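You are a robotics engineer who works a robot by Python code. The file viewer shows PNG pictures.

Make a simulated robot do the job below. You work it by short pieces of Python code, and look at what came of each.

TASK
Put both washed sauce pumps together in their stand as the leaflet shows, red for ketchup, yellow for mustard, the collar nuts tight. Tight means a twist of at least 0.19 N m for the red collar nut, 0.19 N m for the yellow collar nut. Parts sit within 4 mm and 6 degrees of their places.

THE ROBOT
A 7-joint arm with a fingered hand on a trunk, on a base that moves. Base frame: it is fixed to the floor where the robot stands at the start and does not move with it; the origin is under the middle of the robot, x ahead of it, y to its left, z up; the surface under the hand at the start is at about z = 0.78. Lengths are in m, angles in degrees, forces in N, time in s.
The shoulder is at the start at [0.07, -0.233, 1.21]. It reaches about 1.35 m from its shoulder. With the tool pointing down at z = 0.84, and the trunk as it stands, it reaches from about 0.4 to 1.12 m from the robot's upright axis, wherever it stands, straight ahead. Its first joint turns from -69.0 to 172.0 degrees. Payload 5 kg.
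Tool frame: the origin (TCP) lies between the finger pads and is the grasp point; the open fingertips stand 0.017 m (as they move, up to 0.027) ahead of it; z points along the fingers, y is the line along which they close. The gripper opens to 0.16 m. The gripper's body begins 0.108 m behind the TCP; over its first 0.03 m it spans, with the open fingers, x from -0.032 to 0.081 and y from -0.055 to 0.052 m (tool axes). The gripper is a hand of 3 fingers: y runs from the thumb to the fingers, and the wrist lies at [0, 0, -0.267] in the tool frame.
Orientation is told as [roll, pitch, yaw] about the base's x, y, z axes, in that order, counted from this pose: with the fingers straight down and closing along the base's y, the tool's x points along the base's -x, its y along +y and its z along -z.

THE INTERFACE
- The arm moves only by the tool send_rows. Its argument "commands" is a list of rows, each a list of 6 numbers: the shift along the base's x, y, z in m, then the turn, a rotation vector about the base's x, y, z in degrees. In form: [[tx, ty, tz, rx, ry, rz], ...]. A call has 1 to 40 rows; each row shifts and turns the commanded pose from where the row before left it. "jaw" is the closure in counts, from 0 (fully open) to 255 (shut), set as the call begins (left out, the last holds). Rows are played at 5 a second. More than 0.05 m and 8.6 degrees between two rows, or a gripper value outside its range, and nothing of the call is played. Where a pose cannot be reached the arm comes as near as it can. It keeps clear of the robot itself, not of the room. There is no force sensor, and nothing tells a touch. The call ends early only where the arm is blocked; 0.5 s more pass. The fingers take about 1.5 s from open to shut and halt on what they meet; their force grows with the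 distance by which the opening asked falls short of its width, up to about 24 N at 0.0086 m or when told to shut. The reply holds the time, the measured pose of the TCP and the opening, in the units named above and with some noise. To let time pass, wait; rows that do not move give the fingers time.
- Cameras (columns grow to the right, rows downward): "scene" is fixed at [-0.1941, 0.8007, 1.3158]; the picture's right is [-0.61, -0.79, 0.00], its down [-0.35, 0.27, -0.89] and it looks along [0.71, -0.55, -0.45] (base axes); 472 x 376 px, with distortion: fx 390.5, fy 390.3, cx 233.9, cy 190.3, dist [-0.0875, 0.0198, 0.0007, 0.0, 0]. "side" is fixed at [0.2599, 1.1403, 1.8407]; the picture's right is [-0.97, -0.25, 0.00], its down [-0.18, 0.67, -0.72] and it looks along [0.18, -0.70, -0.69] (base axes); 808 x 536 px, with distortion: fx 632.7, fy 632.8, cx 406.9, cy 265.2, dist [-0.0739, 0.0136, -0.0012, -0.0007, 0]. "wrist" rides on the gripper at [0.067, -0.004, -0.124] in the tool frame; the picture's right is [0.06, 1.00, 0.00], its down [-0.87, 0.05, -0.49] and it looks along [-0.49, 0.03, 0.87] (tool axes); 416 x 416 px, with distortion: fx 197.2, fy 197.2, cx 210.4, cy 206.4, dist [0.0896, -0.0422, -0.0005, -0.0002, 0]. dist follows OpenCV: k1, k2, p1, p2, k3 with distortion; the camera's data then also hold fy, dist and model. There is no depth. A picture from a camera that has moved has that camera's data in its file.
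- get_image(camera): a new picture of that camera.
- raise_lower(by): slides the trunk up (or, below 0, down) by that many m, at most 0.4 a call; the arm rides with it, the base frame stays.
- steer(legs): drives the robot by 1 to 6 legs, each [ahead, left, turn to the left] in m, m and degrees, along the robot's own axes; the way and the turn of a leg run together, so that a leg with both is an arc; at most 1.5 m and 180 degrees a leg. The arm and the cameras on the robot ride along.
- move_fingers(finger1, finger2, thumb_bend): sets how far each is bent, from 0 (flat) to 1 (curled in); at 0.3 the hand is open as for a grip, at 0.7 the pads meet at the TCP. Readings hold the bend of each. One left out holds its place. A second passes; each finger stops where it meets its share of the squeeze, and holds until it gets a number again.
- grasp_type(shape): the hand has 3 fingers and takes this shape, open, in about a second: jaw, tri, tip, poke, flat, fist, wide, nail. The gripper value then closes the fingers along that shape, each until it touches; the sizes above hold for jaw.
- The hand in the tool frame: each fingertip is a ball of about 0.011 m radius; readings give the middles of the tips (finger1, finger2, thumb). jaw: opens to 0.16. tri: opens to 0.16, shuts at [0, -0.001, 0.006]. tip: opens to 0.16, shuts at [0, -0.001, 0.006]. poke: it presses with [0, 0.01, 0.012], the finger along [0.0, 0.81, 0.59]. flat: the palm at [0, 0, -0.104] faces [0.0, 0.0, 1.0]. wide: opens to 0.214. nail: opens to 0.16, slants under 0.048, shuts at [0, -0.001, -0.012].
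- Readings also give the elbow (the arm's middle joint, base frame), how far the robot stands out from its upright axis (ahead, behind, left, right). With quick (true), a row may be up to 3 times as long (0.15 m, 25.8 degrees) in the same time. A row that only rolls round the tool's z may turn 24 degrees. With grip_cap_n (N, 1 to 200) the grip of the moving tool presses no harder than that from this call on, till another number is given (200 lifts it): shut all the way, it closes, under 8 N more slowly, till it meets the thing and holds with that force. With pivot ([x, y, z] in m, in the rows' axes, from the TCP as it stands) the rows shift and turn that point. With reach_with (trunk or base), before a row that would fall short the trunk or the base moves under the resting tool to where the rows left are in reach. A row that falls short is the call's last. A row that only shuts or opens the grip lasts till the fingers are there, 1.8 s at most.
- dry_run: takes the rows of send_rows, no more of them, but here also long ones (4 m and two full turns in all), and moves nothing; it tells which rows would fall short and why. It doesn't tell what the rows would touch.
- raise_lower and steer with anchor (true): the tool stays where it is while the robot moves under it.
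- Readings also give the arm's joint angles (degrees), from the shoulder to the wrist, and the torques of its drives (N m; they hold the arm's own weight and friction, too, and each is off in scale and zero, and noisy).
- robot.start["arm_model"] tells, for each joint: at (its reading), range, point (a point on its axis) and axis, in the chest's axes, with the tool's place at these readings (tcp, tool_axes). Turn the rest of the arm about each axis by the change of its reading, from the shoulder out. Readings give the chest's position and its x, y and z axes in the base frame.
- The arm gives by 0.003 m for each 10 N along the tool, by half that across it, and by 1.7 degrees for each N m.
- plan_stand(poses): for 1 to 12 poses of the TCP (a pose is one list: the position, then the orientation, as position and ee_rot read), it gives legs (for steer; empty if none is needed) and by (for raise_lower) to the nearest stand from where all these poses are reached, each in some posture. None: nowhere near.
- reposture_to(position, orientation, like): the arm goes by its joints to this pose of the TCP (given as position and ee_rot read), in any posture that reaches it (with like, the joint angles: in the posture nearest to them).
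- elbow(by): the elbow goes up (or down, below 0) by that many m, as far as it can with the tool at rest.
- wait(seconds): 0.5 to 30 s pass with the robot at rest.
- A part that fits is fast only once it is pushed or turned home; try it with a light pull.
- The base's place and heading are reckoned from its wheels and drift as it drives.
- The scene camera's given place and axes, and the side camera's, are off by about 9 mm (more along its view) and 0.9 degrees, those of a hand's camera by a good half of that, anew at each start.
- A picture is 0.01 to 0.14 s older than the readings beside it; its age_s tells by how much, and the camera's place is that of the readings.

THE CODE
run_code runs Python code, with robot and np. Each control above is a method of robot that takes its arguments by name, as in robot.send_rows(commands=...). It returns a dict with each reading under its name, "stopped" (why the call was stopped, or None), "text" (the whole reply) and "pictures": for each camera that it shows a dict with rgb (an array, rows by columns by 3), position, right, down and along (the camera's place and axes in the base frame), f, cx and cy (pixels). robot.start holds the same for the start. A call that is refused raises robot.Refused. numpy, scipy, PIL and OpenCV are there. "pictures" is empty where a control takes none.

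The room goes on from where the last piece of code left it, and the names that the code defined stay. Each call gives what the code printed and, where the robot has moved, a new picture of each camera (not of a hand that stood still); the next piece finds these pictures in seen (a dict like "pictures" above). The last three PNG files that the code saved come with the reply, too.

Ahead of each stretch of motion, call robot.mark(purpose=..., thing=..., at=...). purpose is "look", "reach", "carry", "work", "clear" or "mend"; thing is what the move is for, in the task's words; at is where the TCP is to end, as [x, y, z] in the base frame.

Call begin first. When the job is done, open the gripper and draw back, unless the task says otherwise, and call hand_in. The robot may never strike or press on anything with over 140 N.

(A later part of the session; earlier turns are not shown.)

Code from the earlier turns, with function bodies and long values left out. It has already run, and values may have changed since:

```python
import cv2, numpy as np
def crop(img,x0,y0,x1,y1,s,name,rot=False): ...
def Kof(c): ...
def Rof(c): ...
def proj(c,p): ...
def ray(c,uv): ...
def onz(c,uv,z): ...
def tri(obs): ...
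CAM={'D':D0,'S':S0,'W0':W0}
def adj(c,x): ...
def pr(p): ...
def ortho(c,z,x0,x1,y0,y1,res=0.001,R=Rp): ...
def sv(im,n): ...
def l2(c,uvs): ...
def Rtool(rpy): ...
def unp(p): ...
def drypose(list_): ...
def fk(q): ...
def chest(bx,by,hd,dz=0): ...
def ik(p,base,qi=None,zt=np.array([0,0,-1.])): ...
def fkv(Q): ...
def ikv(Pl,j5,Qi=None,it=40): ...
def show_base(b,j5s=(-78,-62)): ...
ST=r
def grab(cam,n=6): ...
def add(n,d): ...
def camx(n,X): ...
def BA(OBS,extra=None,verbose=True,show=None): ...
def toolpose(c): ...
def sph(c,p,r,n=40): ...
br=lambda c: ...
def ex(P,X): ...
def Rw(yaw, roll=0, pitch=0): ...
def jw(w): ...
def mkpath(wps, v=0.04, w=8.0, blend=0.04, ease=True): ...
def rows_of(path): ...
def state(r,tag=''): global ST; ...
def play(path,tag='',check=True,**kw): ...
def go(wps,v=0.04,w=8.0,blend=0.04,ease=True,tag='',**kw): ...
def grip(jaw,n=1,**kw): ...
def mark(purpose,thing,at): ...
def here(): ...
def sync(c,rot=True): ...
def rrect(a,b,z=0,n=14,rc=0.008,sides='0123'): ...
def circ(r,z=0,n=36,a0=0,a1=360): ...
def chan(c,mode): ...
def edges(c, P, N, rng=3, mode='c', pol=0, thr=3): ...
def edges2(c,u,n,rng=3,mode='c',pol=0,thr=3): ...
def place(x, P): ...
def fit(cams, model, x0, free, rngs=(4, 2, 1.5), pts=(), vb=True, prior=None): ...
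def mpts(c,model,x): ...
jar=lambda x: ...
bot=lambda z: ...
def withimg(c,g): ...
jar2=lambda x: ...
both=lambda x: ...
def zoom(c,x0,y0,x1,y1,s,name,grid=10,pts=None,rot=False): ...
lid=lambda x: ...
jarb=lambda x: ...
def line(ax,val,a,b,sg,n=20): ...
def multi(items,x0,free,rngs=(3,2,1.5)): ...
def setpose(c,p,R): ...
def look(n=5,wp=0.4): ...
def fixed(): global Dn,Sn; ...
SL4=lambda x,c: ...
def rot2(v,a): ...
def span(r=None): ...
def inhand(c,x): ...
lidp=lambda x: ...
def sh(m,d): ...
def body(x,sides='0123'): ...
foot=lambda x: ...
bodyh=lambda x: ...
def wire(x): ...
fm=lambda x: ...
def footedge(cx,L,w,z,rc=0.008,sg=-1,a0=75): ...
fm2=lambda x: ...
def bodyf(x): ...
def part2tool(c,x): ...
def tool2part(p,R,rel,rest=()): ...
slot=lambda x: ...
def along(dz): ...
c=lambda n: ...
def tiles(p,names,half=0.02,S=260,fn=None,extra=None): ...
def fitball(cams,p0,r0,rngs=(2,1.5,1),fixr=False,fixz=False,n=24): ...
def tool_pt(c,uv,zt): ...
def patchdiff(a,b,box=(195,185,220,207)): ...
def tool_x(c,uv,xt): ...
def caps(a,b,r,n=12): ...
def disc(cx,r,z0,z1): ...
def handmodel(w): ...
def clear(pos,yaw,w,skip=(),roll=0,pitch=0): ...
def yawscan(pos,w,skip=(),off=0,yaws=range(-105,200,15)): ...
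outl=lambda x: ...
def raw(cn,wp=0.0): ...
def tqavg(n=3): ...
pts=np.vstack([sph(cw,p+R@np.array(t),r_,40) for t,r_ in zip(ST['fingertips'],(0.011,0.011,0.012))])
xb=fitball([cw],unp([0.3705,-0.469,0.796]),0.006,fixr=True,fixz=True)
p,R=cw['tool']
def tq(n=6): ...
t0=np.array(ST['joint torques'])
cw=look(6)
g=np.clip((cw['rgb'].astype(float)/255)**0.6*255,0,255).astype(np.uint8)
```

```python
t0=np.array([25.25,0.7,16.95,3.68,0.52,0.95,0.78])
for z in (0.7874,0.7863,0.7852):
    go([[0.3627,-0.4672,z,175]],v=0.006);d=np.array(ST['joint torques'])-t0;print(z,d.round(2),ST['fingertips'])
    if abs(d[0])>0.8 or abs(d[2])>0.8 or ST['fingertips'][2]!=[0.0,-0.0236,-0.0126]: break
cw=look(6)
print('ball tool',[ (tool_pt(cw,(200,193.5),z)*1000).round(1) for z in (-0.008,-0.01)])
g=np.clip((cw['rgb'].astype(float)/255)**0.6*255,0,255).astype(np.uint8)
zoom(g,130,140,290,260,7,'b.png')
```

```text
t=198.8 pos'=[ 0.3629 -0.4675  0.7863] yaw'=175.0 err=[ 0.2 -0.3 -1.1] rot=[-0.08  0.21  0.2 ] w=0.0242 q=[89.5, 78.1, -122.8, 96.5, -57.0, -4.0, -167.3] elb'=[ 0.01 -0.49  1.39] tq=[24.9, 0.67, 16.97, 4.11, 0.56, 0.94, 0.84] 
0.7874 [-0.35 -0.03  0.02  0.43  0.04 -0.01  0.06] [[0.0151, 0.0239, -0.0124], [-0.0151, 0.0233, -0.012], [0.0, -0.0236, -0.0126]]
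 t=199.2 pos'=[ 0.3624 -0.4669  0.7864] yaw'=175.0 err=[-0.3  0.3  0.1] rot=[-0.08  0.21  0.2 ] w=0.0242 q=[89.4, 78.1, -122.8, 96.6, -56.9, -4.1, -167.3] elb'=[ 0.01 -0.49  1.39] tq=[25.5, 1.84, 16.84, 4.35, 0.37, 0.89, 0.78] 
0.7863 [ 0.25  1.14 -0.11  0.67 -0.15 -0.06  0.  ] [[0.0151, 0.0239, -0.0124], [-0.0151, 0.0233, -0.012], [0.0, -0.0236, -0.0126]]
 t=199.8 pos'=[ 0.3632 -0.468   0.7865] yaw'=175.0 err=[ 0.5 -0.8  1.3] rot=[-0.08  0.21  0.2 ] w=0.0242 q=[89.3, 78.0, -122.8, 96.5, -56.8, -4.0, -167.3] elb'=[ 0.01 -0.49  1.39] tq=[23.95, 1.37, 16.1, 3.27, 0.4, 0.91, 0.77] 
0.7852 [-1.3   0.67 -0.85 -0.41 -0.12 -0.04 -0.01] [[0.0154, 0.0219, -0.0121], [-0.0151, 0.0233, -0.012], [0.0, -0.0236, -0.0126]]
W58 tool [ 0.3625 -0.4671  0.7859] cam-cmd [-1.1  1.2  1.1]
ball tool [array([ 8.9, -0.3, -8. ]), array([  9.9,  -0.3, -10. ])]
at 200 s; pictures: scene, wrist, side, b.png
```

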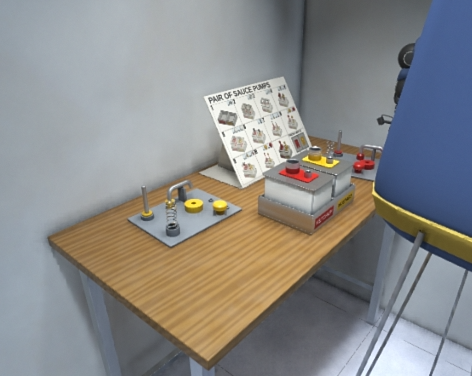

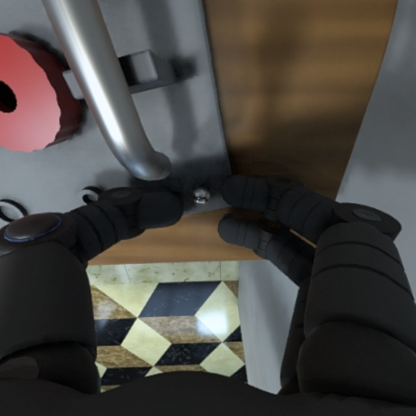

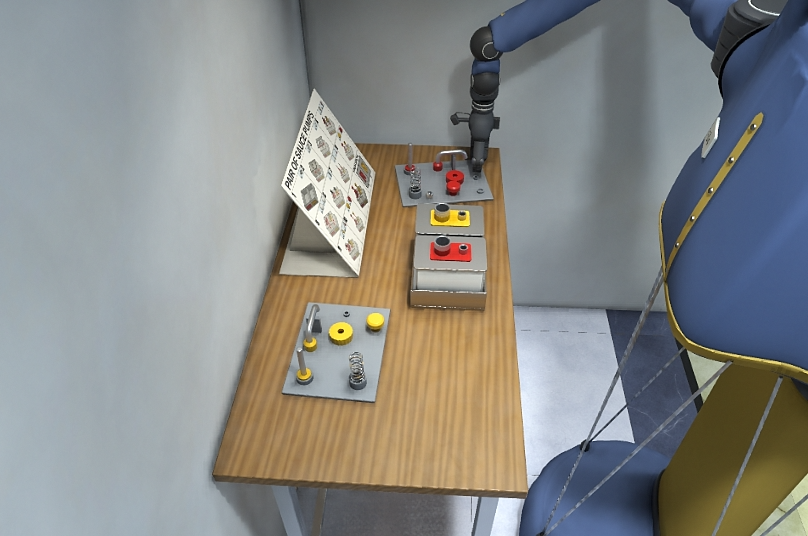

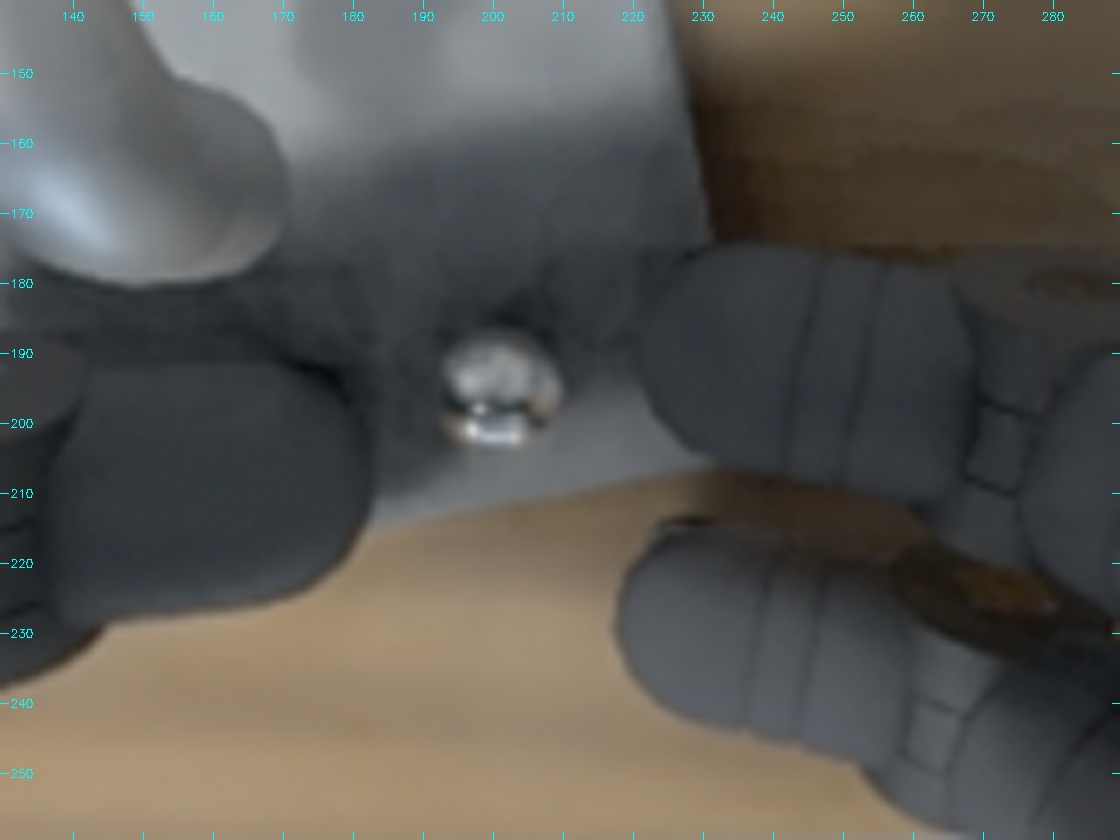

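```python
grip(255,n=1,grip_cap_n=5)
cw=look(6)
g=np.clip((cw['rgb'].astype(float)/255)**0.6*255,0,255).astype(np.uint8)
zoom(g,130,140,290,260,7,'b.png')
```

```text
grip t=200.5 pos'=[ 0.3632 -0.4682  0.7865] yaw'=175.0 err=[ 0.5 -1.   1.3] rot=[0.02 0.2  0.1 ] w=0.0123 q=[89.3, 78.1, -122.8, 96.5, -56.8, -4.0, -167.3] elb'=[ 0.01 -0.49  1.39] tq=[24.57, 0.74, 15.61, 3.42, 0.49, 0.84, 0.83] 
   tips [[0.0146, 0.0146, -0.0121], [-0.0151, 0.0149, -0.0118], [0.0008, -0.0183, -0.0143]] [0.73, 0.73, 0.58]
W59 tool [ 0.3625 -0.4672  0.7859] cam-cmd [-1.2  1.   1.1]
at 201 s; pictures: scene, wrist, side, b.png
```

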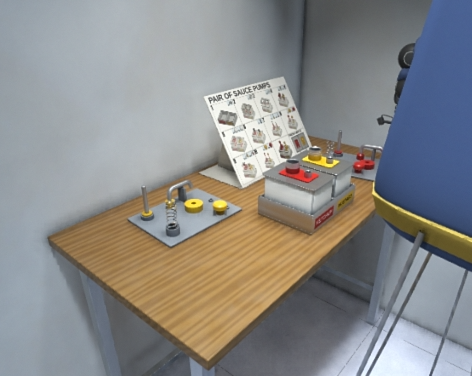

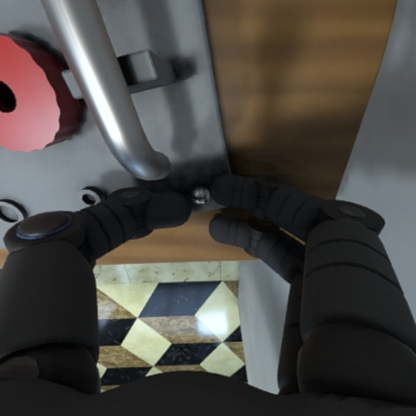

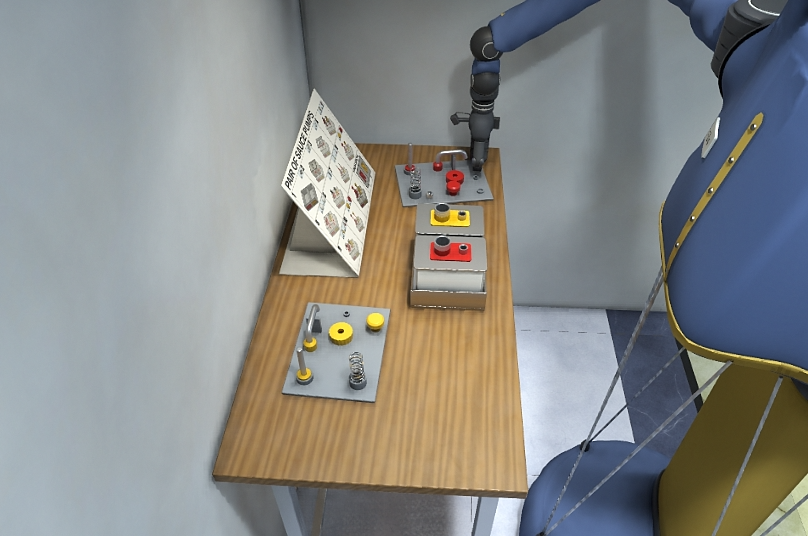

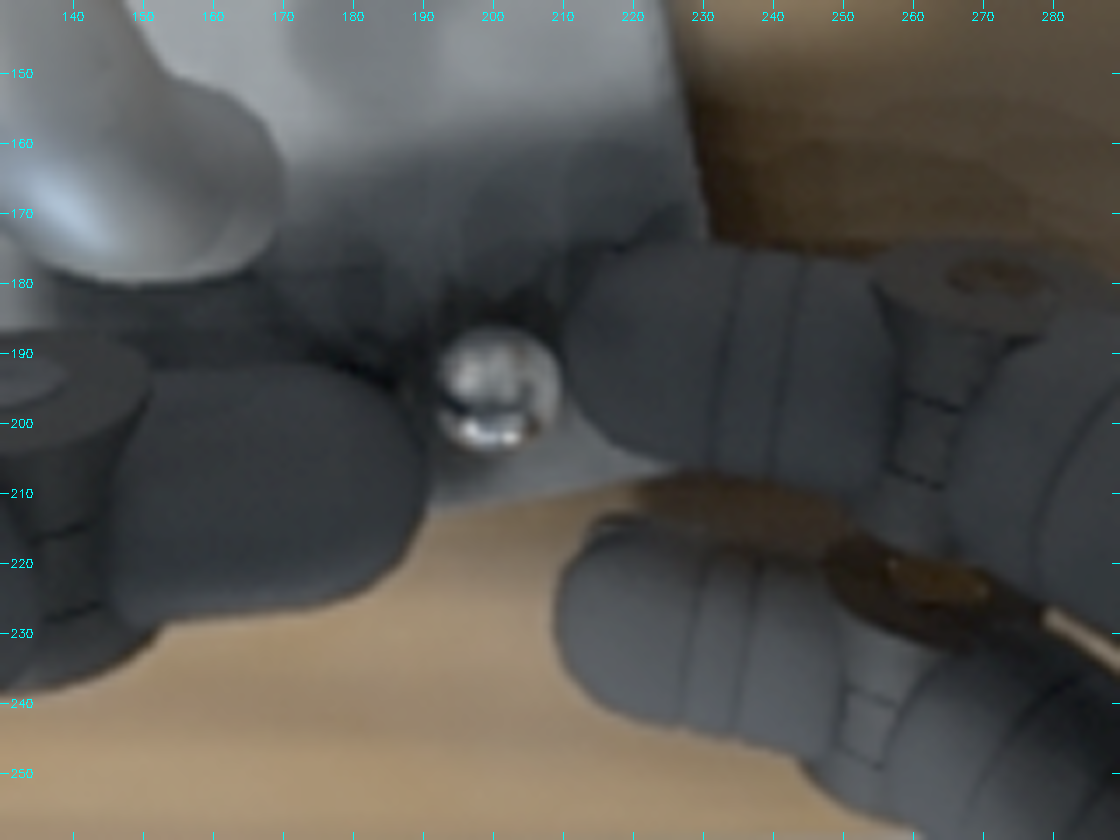

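```python
r=robot.wait(seconds=0.6);state(r);print(r['fingertips'],r['bend'],span())
cw=look(6)
g=np.clip((cw['rgb'].astype(float)/255)**0.6*255,0,255).astype(np.uint8)
zoom(g,130,140,290,260,7,'b.png')
```

```text
t=201.1 pos'=[ 0.363  -0.4682  0.7863] yaw'=175.0 err=[ 0.3 -1.   1.1] rot=[0.02 0.2  0.1 ] w=0.0051 q=[89.3, 78.0, -122.8, 96.5, -56.8, -4.0, -167.3] elb'=[ 0.01 -0.49  1.39] tq=[24.37, 0.8, 16.05, 3.77, 0.47, 0.95, 0.82] 
[[0.0148, 0.0121, -0.0119], [-0.0145, 0.0102, -0.0131], [-0.0004, -0.015, -0.0144]] [0.74, 0.75, 0.59] 0.02615
W60 tool [ 0.3624 -0.4672  0.7858] cam-cmd [-1.3  0.9  0.8]
at 201 s; pictures: scene, wrist, side, b.png
```

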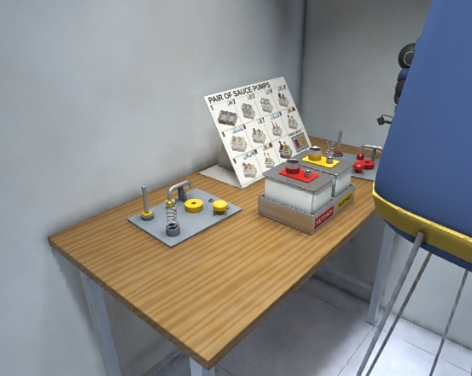

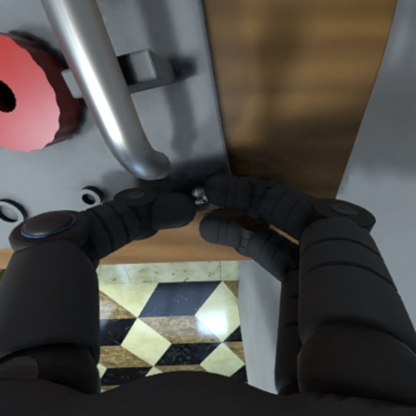

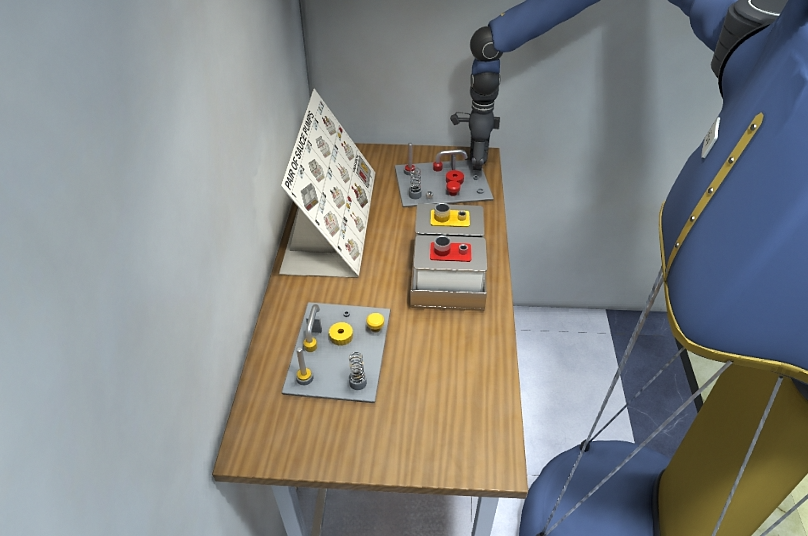

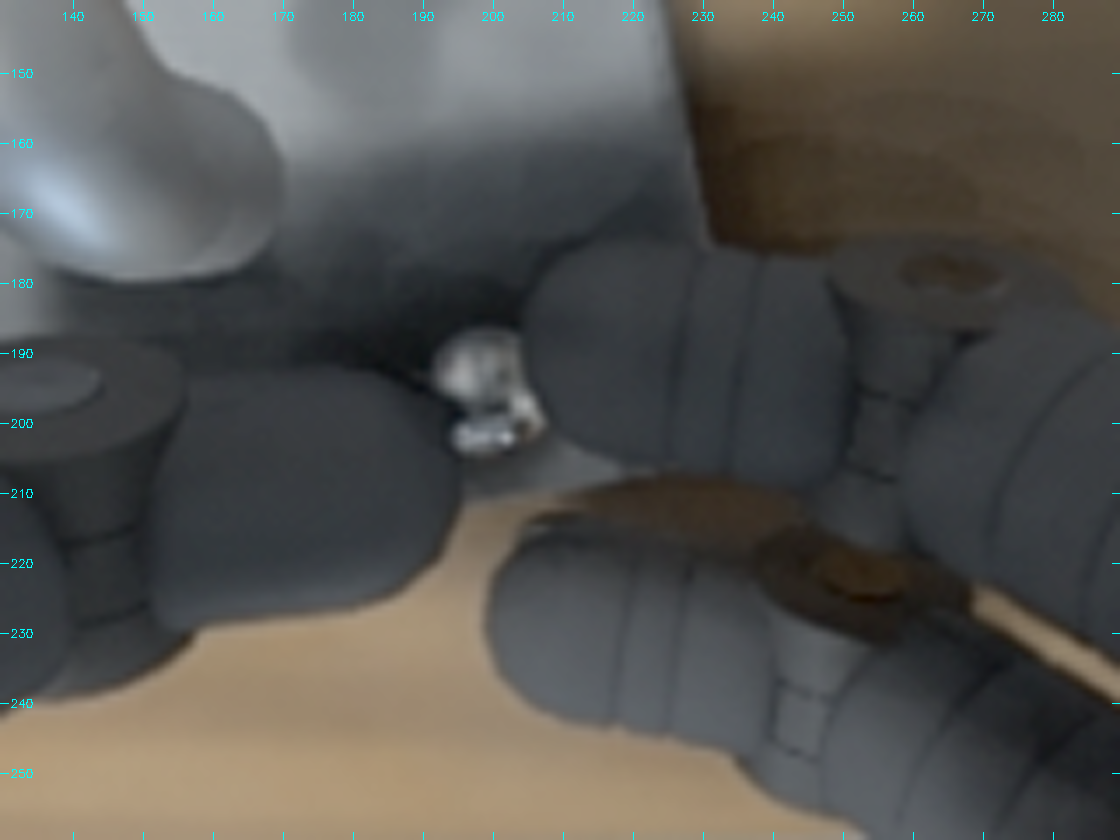

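```python
mark('carry','small ball of the red pump',[0.410,0.039,0.925])
go([[0.3627,-0.4672,0.800,175]],v=0.006);print(ST['fingertips'],span())
cw=look(6)
g=np.clip((cw['rgb'].astype(float)/255)**0.6*255,0,255).astype(np.uint8)
zoom(g,130,140,290,260,7,'b.png')
```

```text
t=202.5 pos'=[ 0.3623 -0.4674  0.7979] yaw'=175.0 err=[-0.4 -0.2 -2.1] rot=[0.02 0.2  0.1 ] w=0.001 q=[90.3, 78.8, -122.1, 97.3, -58.5, -4.2, -167.2] elb'=[ 0.   -0.49  1.39] tq=[24.91, 0.69, 17.12, 3.48, 0.43, 0.97, 0.76] 
[[0.0147, 0.011, -0.0125], [-0.0155, 0.0072, -0.0126], [0.0005, -0.0147, -0.014]] 0.0238
W61 tool [ 0.3624 -0.4674  0.7988] cam-cmd [-0.7 -0.4 -1.8]
at 203 s; pictures: scene, wrist, side, b.png
```

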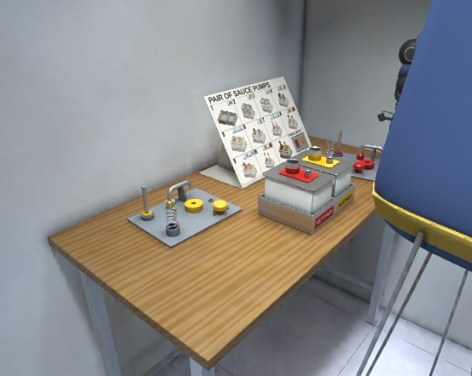

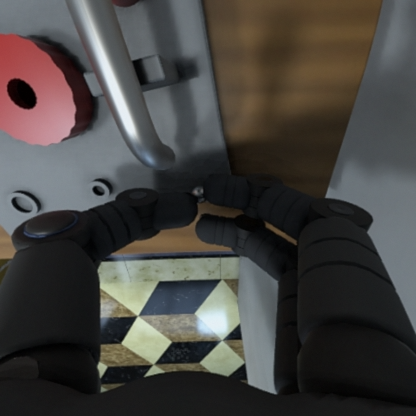

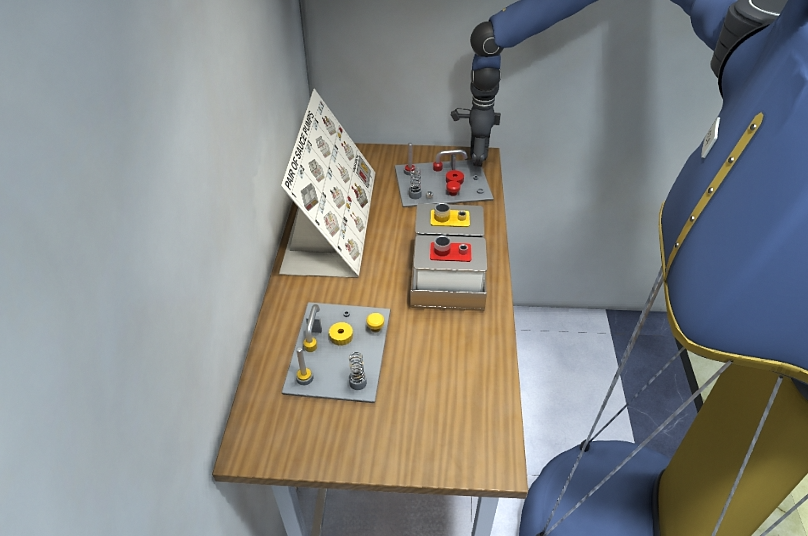

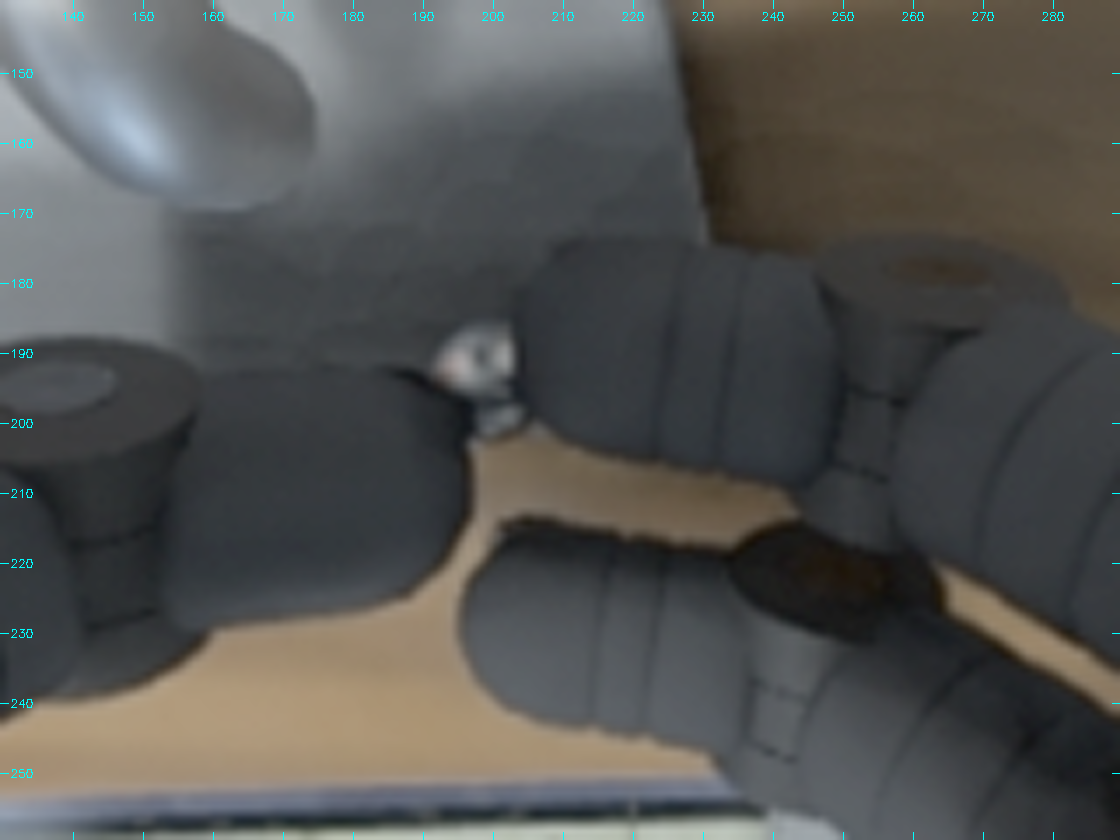

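```python
r=robot.wait(seconds=1.5);state(r);print(r['fingertips'],r['bend'],span())
cw=look(6)
ims=[np.clip((CAM[k]['rgb'].astype(float)/255)**0.6*255,0,255).astype(np.uint8)[175:220,180:225] for k in ('W59','W60','W61','W62')]
import cv2
from PIL import Image
Image.fromarray(np.hstack([cv2.resize(i,None,fx=8,fy=8,interpolation=cv2.INTER_CUBIC) for i in ims])).save('b.png')
```

```text
t=204.0 pos'=[ 0.3623 -0.4673  0.7978] yaw'=175.0 err=[-0.4 -0.1 -2.2] rot=[-0.08  0.21  0.2 ] w=0.0002 q=[90.2, 78.8, -122.1, 97.3, -58.5, -4.2, -167.2] elb'=[ 0.   -0.5   1.39] tq=[25.43, 0.31, 17.14, 4.04, 0.43, 0.97, 0.83] 
[[0.0147, 0.011, -0.0125], [-0.0155, 0.0072, -0.0126], [0.0005, -0.0132, -0.0136]] [0.74, 0.76, 0.85] 0.0223
W62 tool [ 0.3624 -0.4673  0.7988] cam-cmd [-0.7 -0.3 -1.9]
at 204 s; pictures: scene, wrist, side, b.png
```

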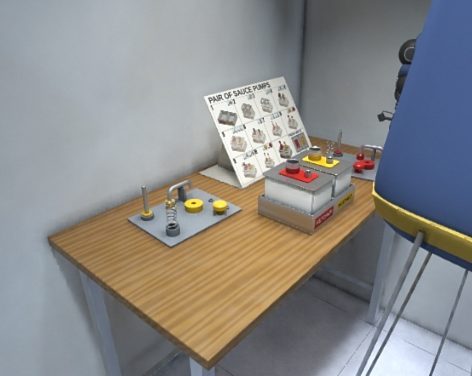

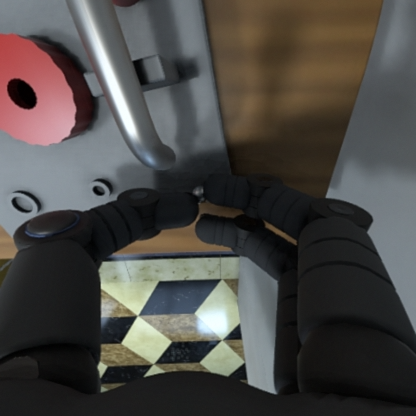

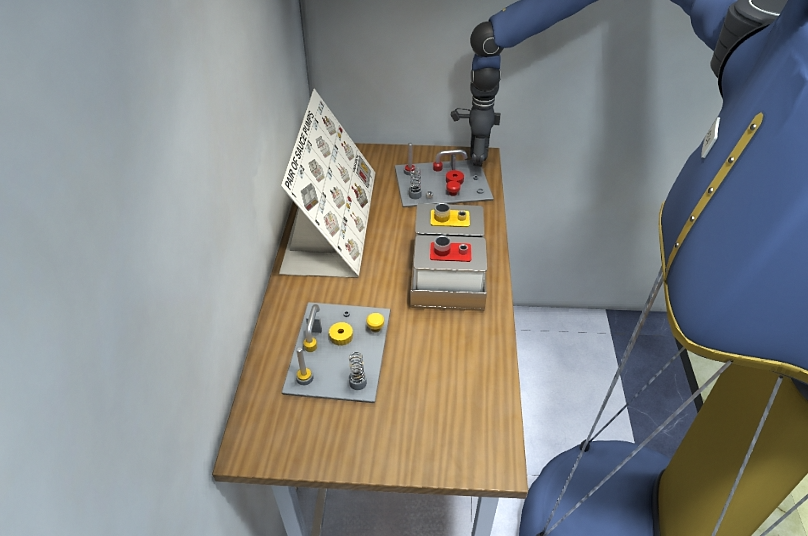

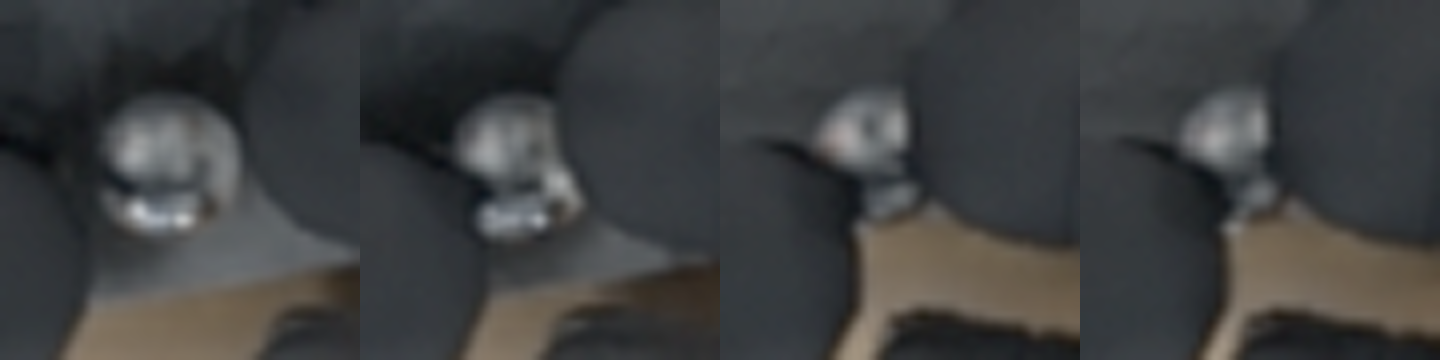

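```python
bt=tool_pt(cw,(200,194.3),-0.009);print(bt)
def tcp_for(pt,off,yaw):
    # TCP (table frame) that puts the tool-frame offset off at table point pt
    s,c_=np.sin(np.radians(yaw)),np.cos(np.radians(yaw))
    return np.array(pt)-(off[0]*np.array([-c_,-s,0])+off[1]*np.array([-s,c_,0])+off[2]*np.array([0,0,-1.]))
tg=tcp_for([0.4172,0.0388,0.916],bt,178);print(tg)
go([[0.3622,-0.4672,0.872,175]],v=0.02);print(ST['fingertips'],span())
cw=look(3)
a=cw['rgb'][186:200,193:204].astype(float).mean();print('bright',a,CAM['W62']['rgb'][186:200,193:204].mean())
assert ST['fingertips'][0][1]-ST['fingertips'][2][1]>0.0225
go([[0.365,-0.45,0.90,175],[0.385,-0.25,0.962,176],[tg[0],0.0,0.962,178],[tg[0],tg[1],0.930,178]],v=0.035,blend=0.04);print(ST['fingertips'],span())
cw=look(8)
pts=proj(cw,unp(np.array([[0.4172+r_*np.cos(t),0.0388+r_*np.sin(t),0.916] for r_ in (0.0073,0.0098) for t in np.linspace(0,6.28,24)]).T).T) if False else None
g=np.clip((cw['rgb'].astype(float)/255)**0.6*255,0,255).astype(np.uint8)
ring=lambda p,r_,n=24:np.array([unp([p[0]+r_*np.cos(t),p[1]+r_*np.sin(t),p[2]]) for t in np.linspace(0,2*np.pi,n,endpoint=False)])
pts=np.vstack([proj(cw,ring([0.4172,0.0388,0.916],0.0098)),proj(cw,ring([0.4627,0.0392,0.9335],0.018,36)),proj(cw,ring([0.4627,0.0392,0.9335],0.0153,36))])
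zoom(g,130,80,290,240,6,'b.png',pts=pts)
```

```text
[ 0.00882743 -0.00026286 -0.009     ]
[0.40836877 0.03884537 0.907     ]
 t=205.6 pos'=[ 0.363  -0.4671  0.8731] yaw'=175.0 err=[0.8 0.1 1.1] rot=[-0.09  0.11  0.2 ] w=0.0002 q=[97.8, 82.2, -120.4, 101.3, -67.6, -3.7, -166.5] elb'=[-0.03 -0.5   1.4 ] tq=[23.44, -6.09, 18.41, 3.97, 0.41, 0.99, 0.81] 
[[0.0147, 0.011, -0.0125], [-0.0155, 0.0072, -0.0126], [0.0005, -0.0132, -0.0136]] 0.0223
W63 tool [ 0.3622 -0.4668  0.8721] cam-cmd [-0.6  1.3 -0.6]
bright 59.38095238095238 45.84848484848485
 t=209.6 pos'=[0.4097 0.0381 0.9302] yaw'=178.0 err=[ 1.4 -0.8  0.2] rot=[ 0.21  0.19 -0.  ] w=0.0001 q=[94.4, 42.4, -113.8, 132.0, -72.1, -11.3, -100.4] elb'=[ 0.33 -0.35  1.43] tq=[39.42, 0.18, 16.08, 6.29, 0.47, 0.92, 0.83] 
[[0.0147, 0.011, -0.0125], [-0.0155, 0.0072, -0.0126], [-0.0003, -0.0127, -0.0131]] 0.0218
W64 tool [0.4092 0.0386 0.9299] cam-cmd [ 1.3 -0.2 -0.5]
at 210 s; pictures: scene, wrist, side, b.png
```

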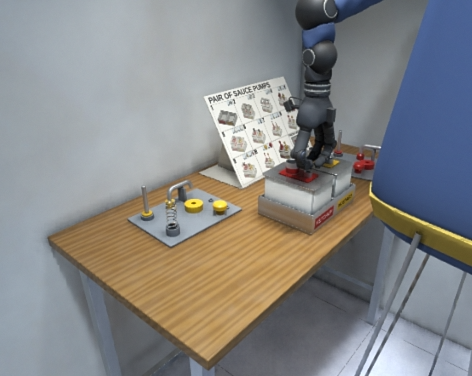

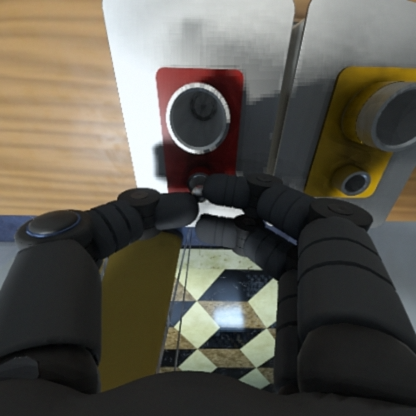

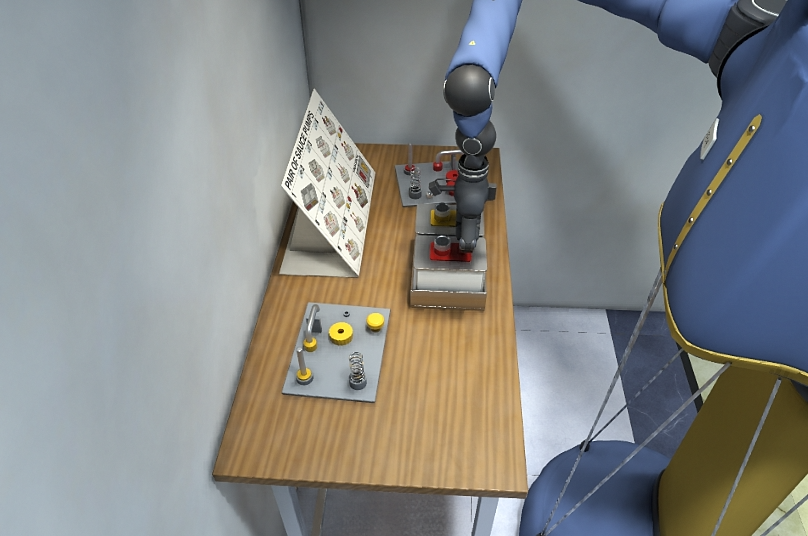

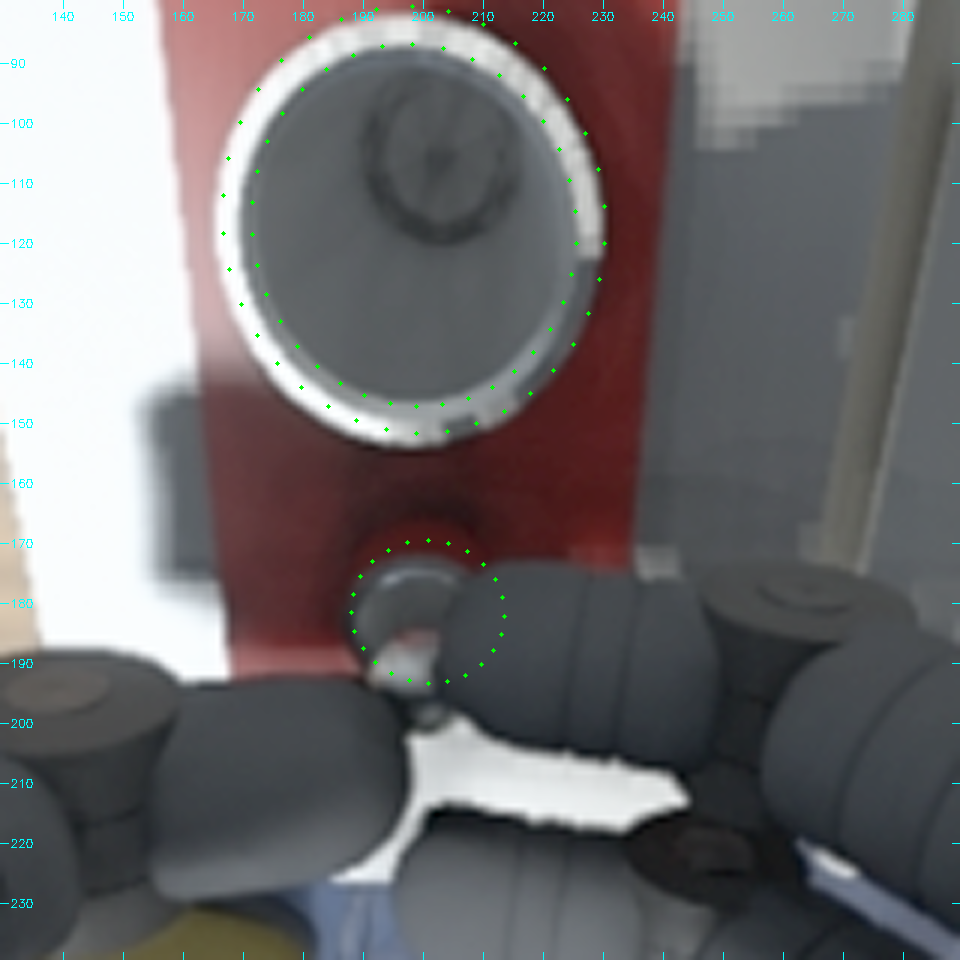

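```python
go([[0.4066,0.0394,0.9140,178]],v=0.012);print(ST['fingertips'],span())
cw=look(6)
g=np.clip((cw['rgb'].astype(float)/255)**0.6*255,0,255).astype(np.uint8)
pts=np.vstack([proj(cw,ring([0.4160,0.0393,0.916],0.0098)),proj(cw,ring([0.4615,0.0396,0.9335],0.018,36)),proj(cw,ring([0.4615,0.0396,0.9335],0.0153,36))])
zoom(g,130,80,290,240,6,'b.png',pts=pts)
print(tool_pt(cw,(199.8,193.5),-0.008), pr(cw['tool'][0]+cw['tool'][1]@tool_pt(cw,(199.8,193.5),-0.008)))
```

```text
t=210.4 pos'=[0.408  0.0403 0.9166] yaw'=178.0 err=[1.4 0.9 2.6] rot=[ 0.4   0.09 -0.1 ] w=0.0001 q=[93.0, 42.3, -114.2, 131.5, -71.4, -12.8, -100.9] elb'=[ 0.33 -0.35  1.42] tq=[36.83, -0.62, 14.33, 6.01, 0.81, 0.98, 0.83] 
[[0.0147, 0.011, -0.0125], [-0.0155, 0.0072, -0.0126], [-0.0003, -0.0127, -0.0131]] 0.0218
W65 tool [0.4076 0.0398 0.915 ] cam-cmd [1.8 0.6 0.7]
[ 0.0089186  -0.00044112 -0.008     ] [0.4165 0.0399 0.923 ]
at 210 s; pictures: scene, wrist, side, b.png
```

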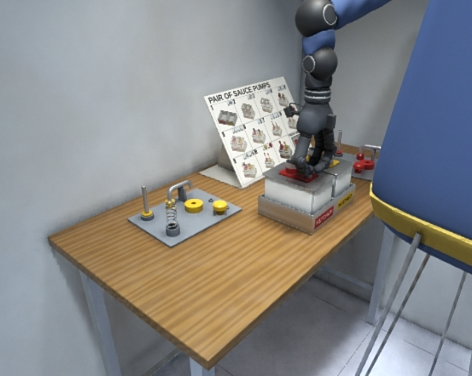

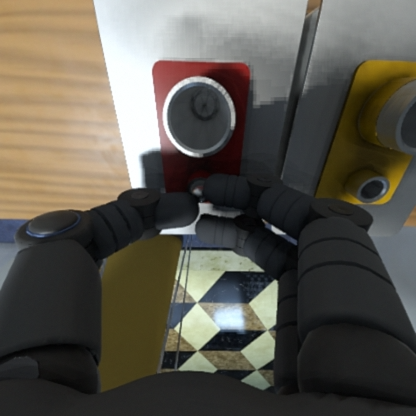

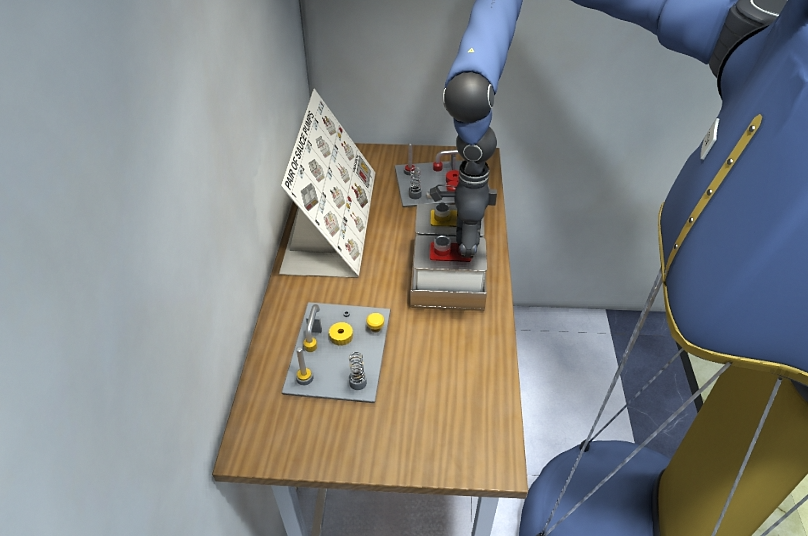

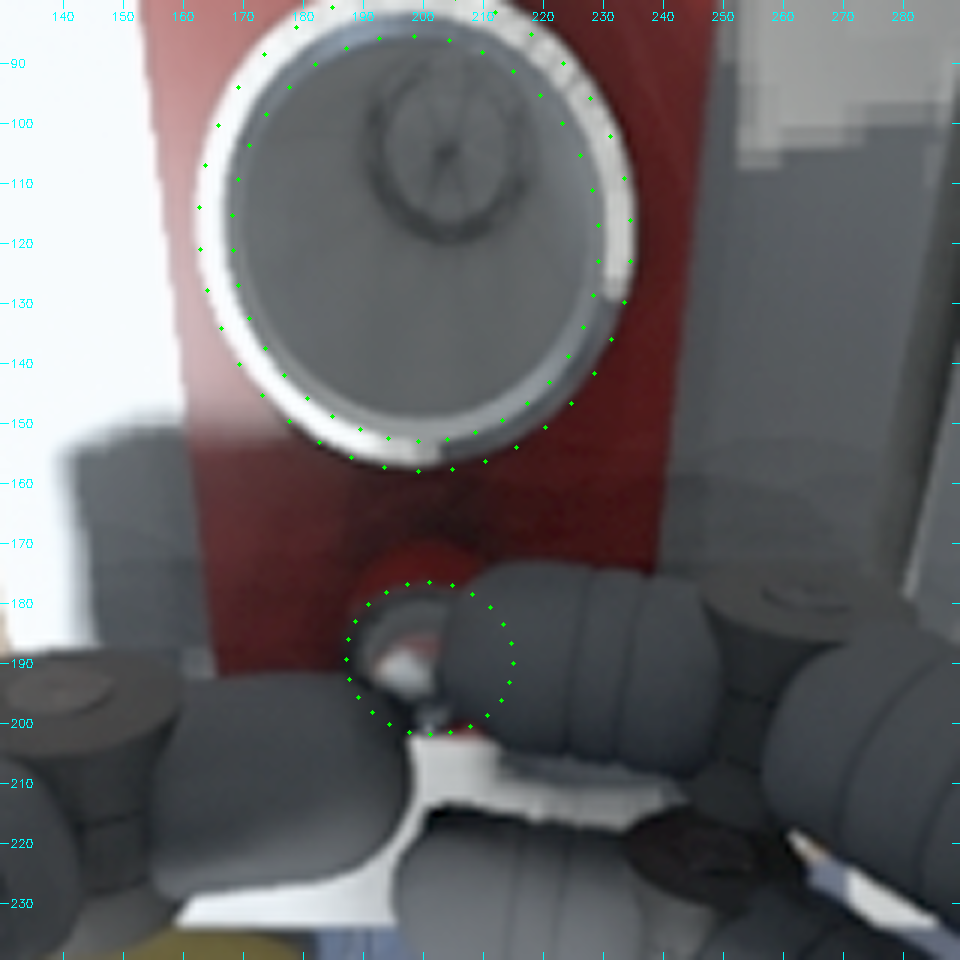

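```python
mark('clear','small ball of the red pump',[0.4066,0.0394,0.915])
grip(jw(0.020),n=3,grip_cap_n=8)
cw=look(6)
g=np.clip((cw['rgb'].astype(float)/255)**0.6*255,0,255).astype(np.uint8)
zoom(g,130,80,290,240,6,'b.png')
```

```text
grip t=212.5 pos'=[0.4079 0.0388 0.9125] yaw'=178.0 err=[ 1.3 -0.6 -1.5] rot=[ 0.41  0.19 -0.1 ] w=0.0209 q=[92.8, 42.2, -114.3, 131.4, -71.3, -13.0, -100.9] elb'=[ 0.33 -0.35  1.42] tq=[39.31, -0.46, 15.49, 6.43, 0.49, 0.85, 0.86] 
   tips [[0.0145, 0.021, -0.012], [-0.0151, 0.02, -0.0123], [-0.0001, -0.0226, -0.013]] [0.7, 0.71, 0.56]
W66 tool [0.4066 0.0395 0.9134] cam-cmd [-1.3  0.9 -0.4]
at 213 s; pictures: scene, wrist, side, b.png
```

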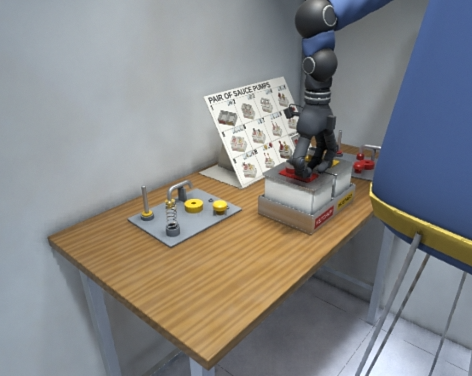

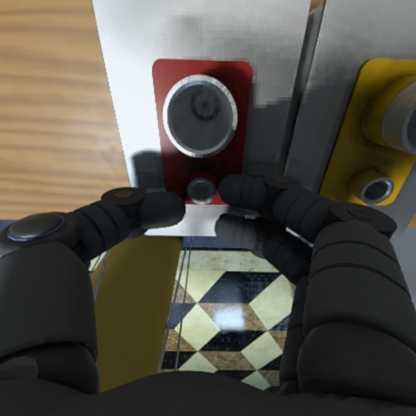

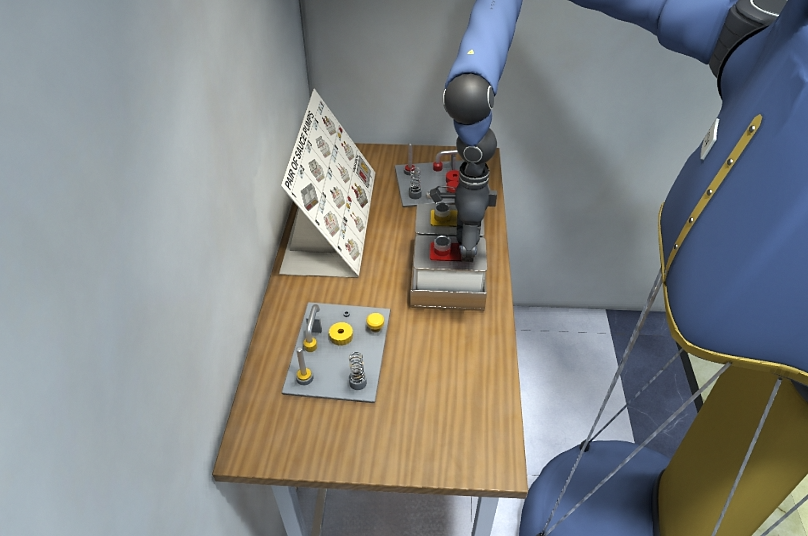

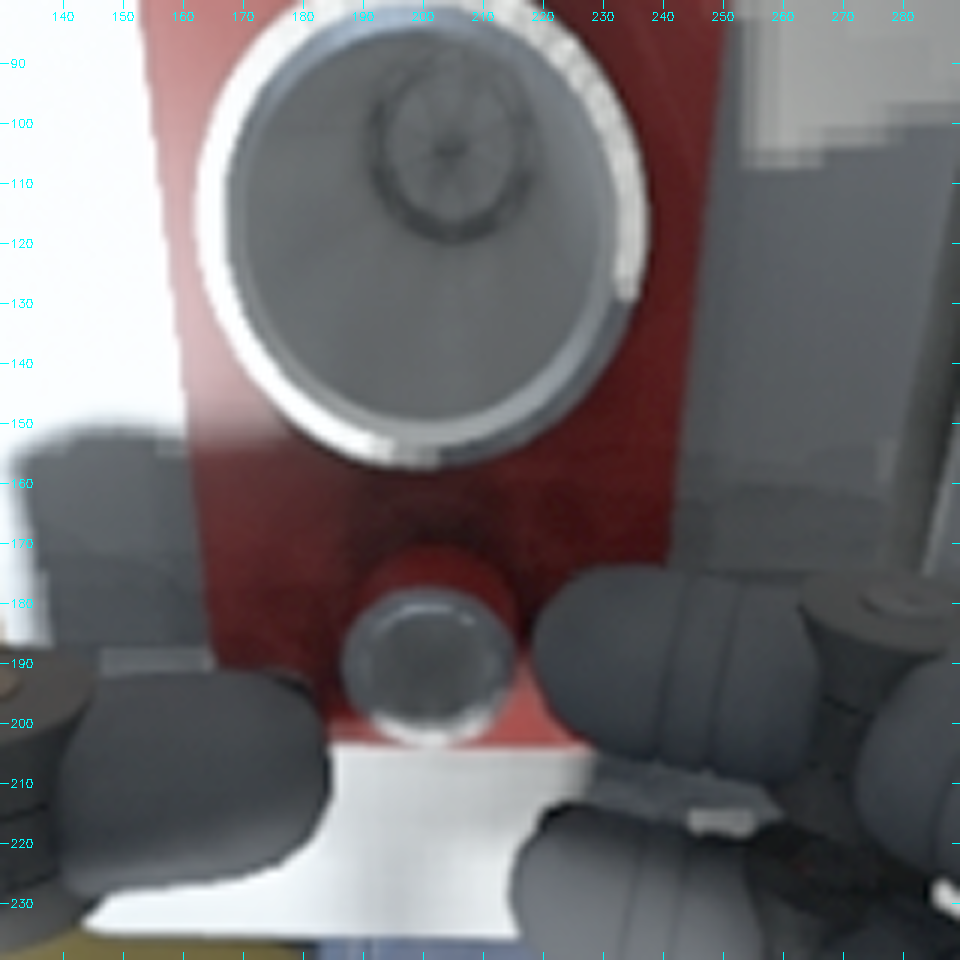

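```python
CTo=np.array([0.0678,0.0028,-0.127])
tg=tcp_for([0.4162,0.0392,0.916],[0.0678,0.0028,0],175);print(tg)
mark('clear','small ball of the red pump',[tg[0],tg[1],0.955])
go([[0.4040,0.0394,0.935,178],[tg[0],tg[1],0.957,175]],v=0.03,blend=0.015)
cw=look(10)
u=proj(cw,unp([0.4162,0.0392,0.916])[None])[0];print(u)
g=np.clip((cw['rgb'].astype(float)/255)**0.6*255,0,255).astype(np.uint8)
zoom(g,int(u[0])-30,int(u[1])-30,int(u[0])+30,int(u[1])+30,14,'b.png')
```

```text
[0.34890204 0.0478985  0.916     ]
 t=213.9 pos'=[0.349  0.0479 0.9562] yaw'=175.0 err=[ 0.1  0.  -0.8] rot=[-0.12 -0.19 -0.  ] w=0.0209 q=[99.0, 41.3, -117.7, 140.9, -71.0, -12.5, -88.7] elb'=[ 0.33 -0.35  1.46] tq=[37.73, -2.2, 14.46, 6.21, 0.32, 0.86, 0.74] 
W67 tool [0.349  0.0477 0.9565] cam-cmd [ 0.2 -0.7 -0.8]
[209.13200359  90.14407488]
at 214 s; pictures: scene, wrist, side, b.png
```

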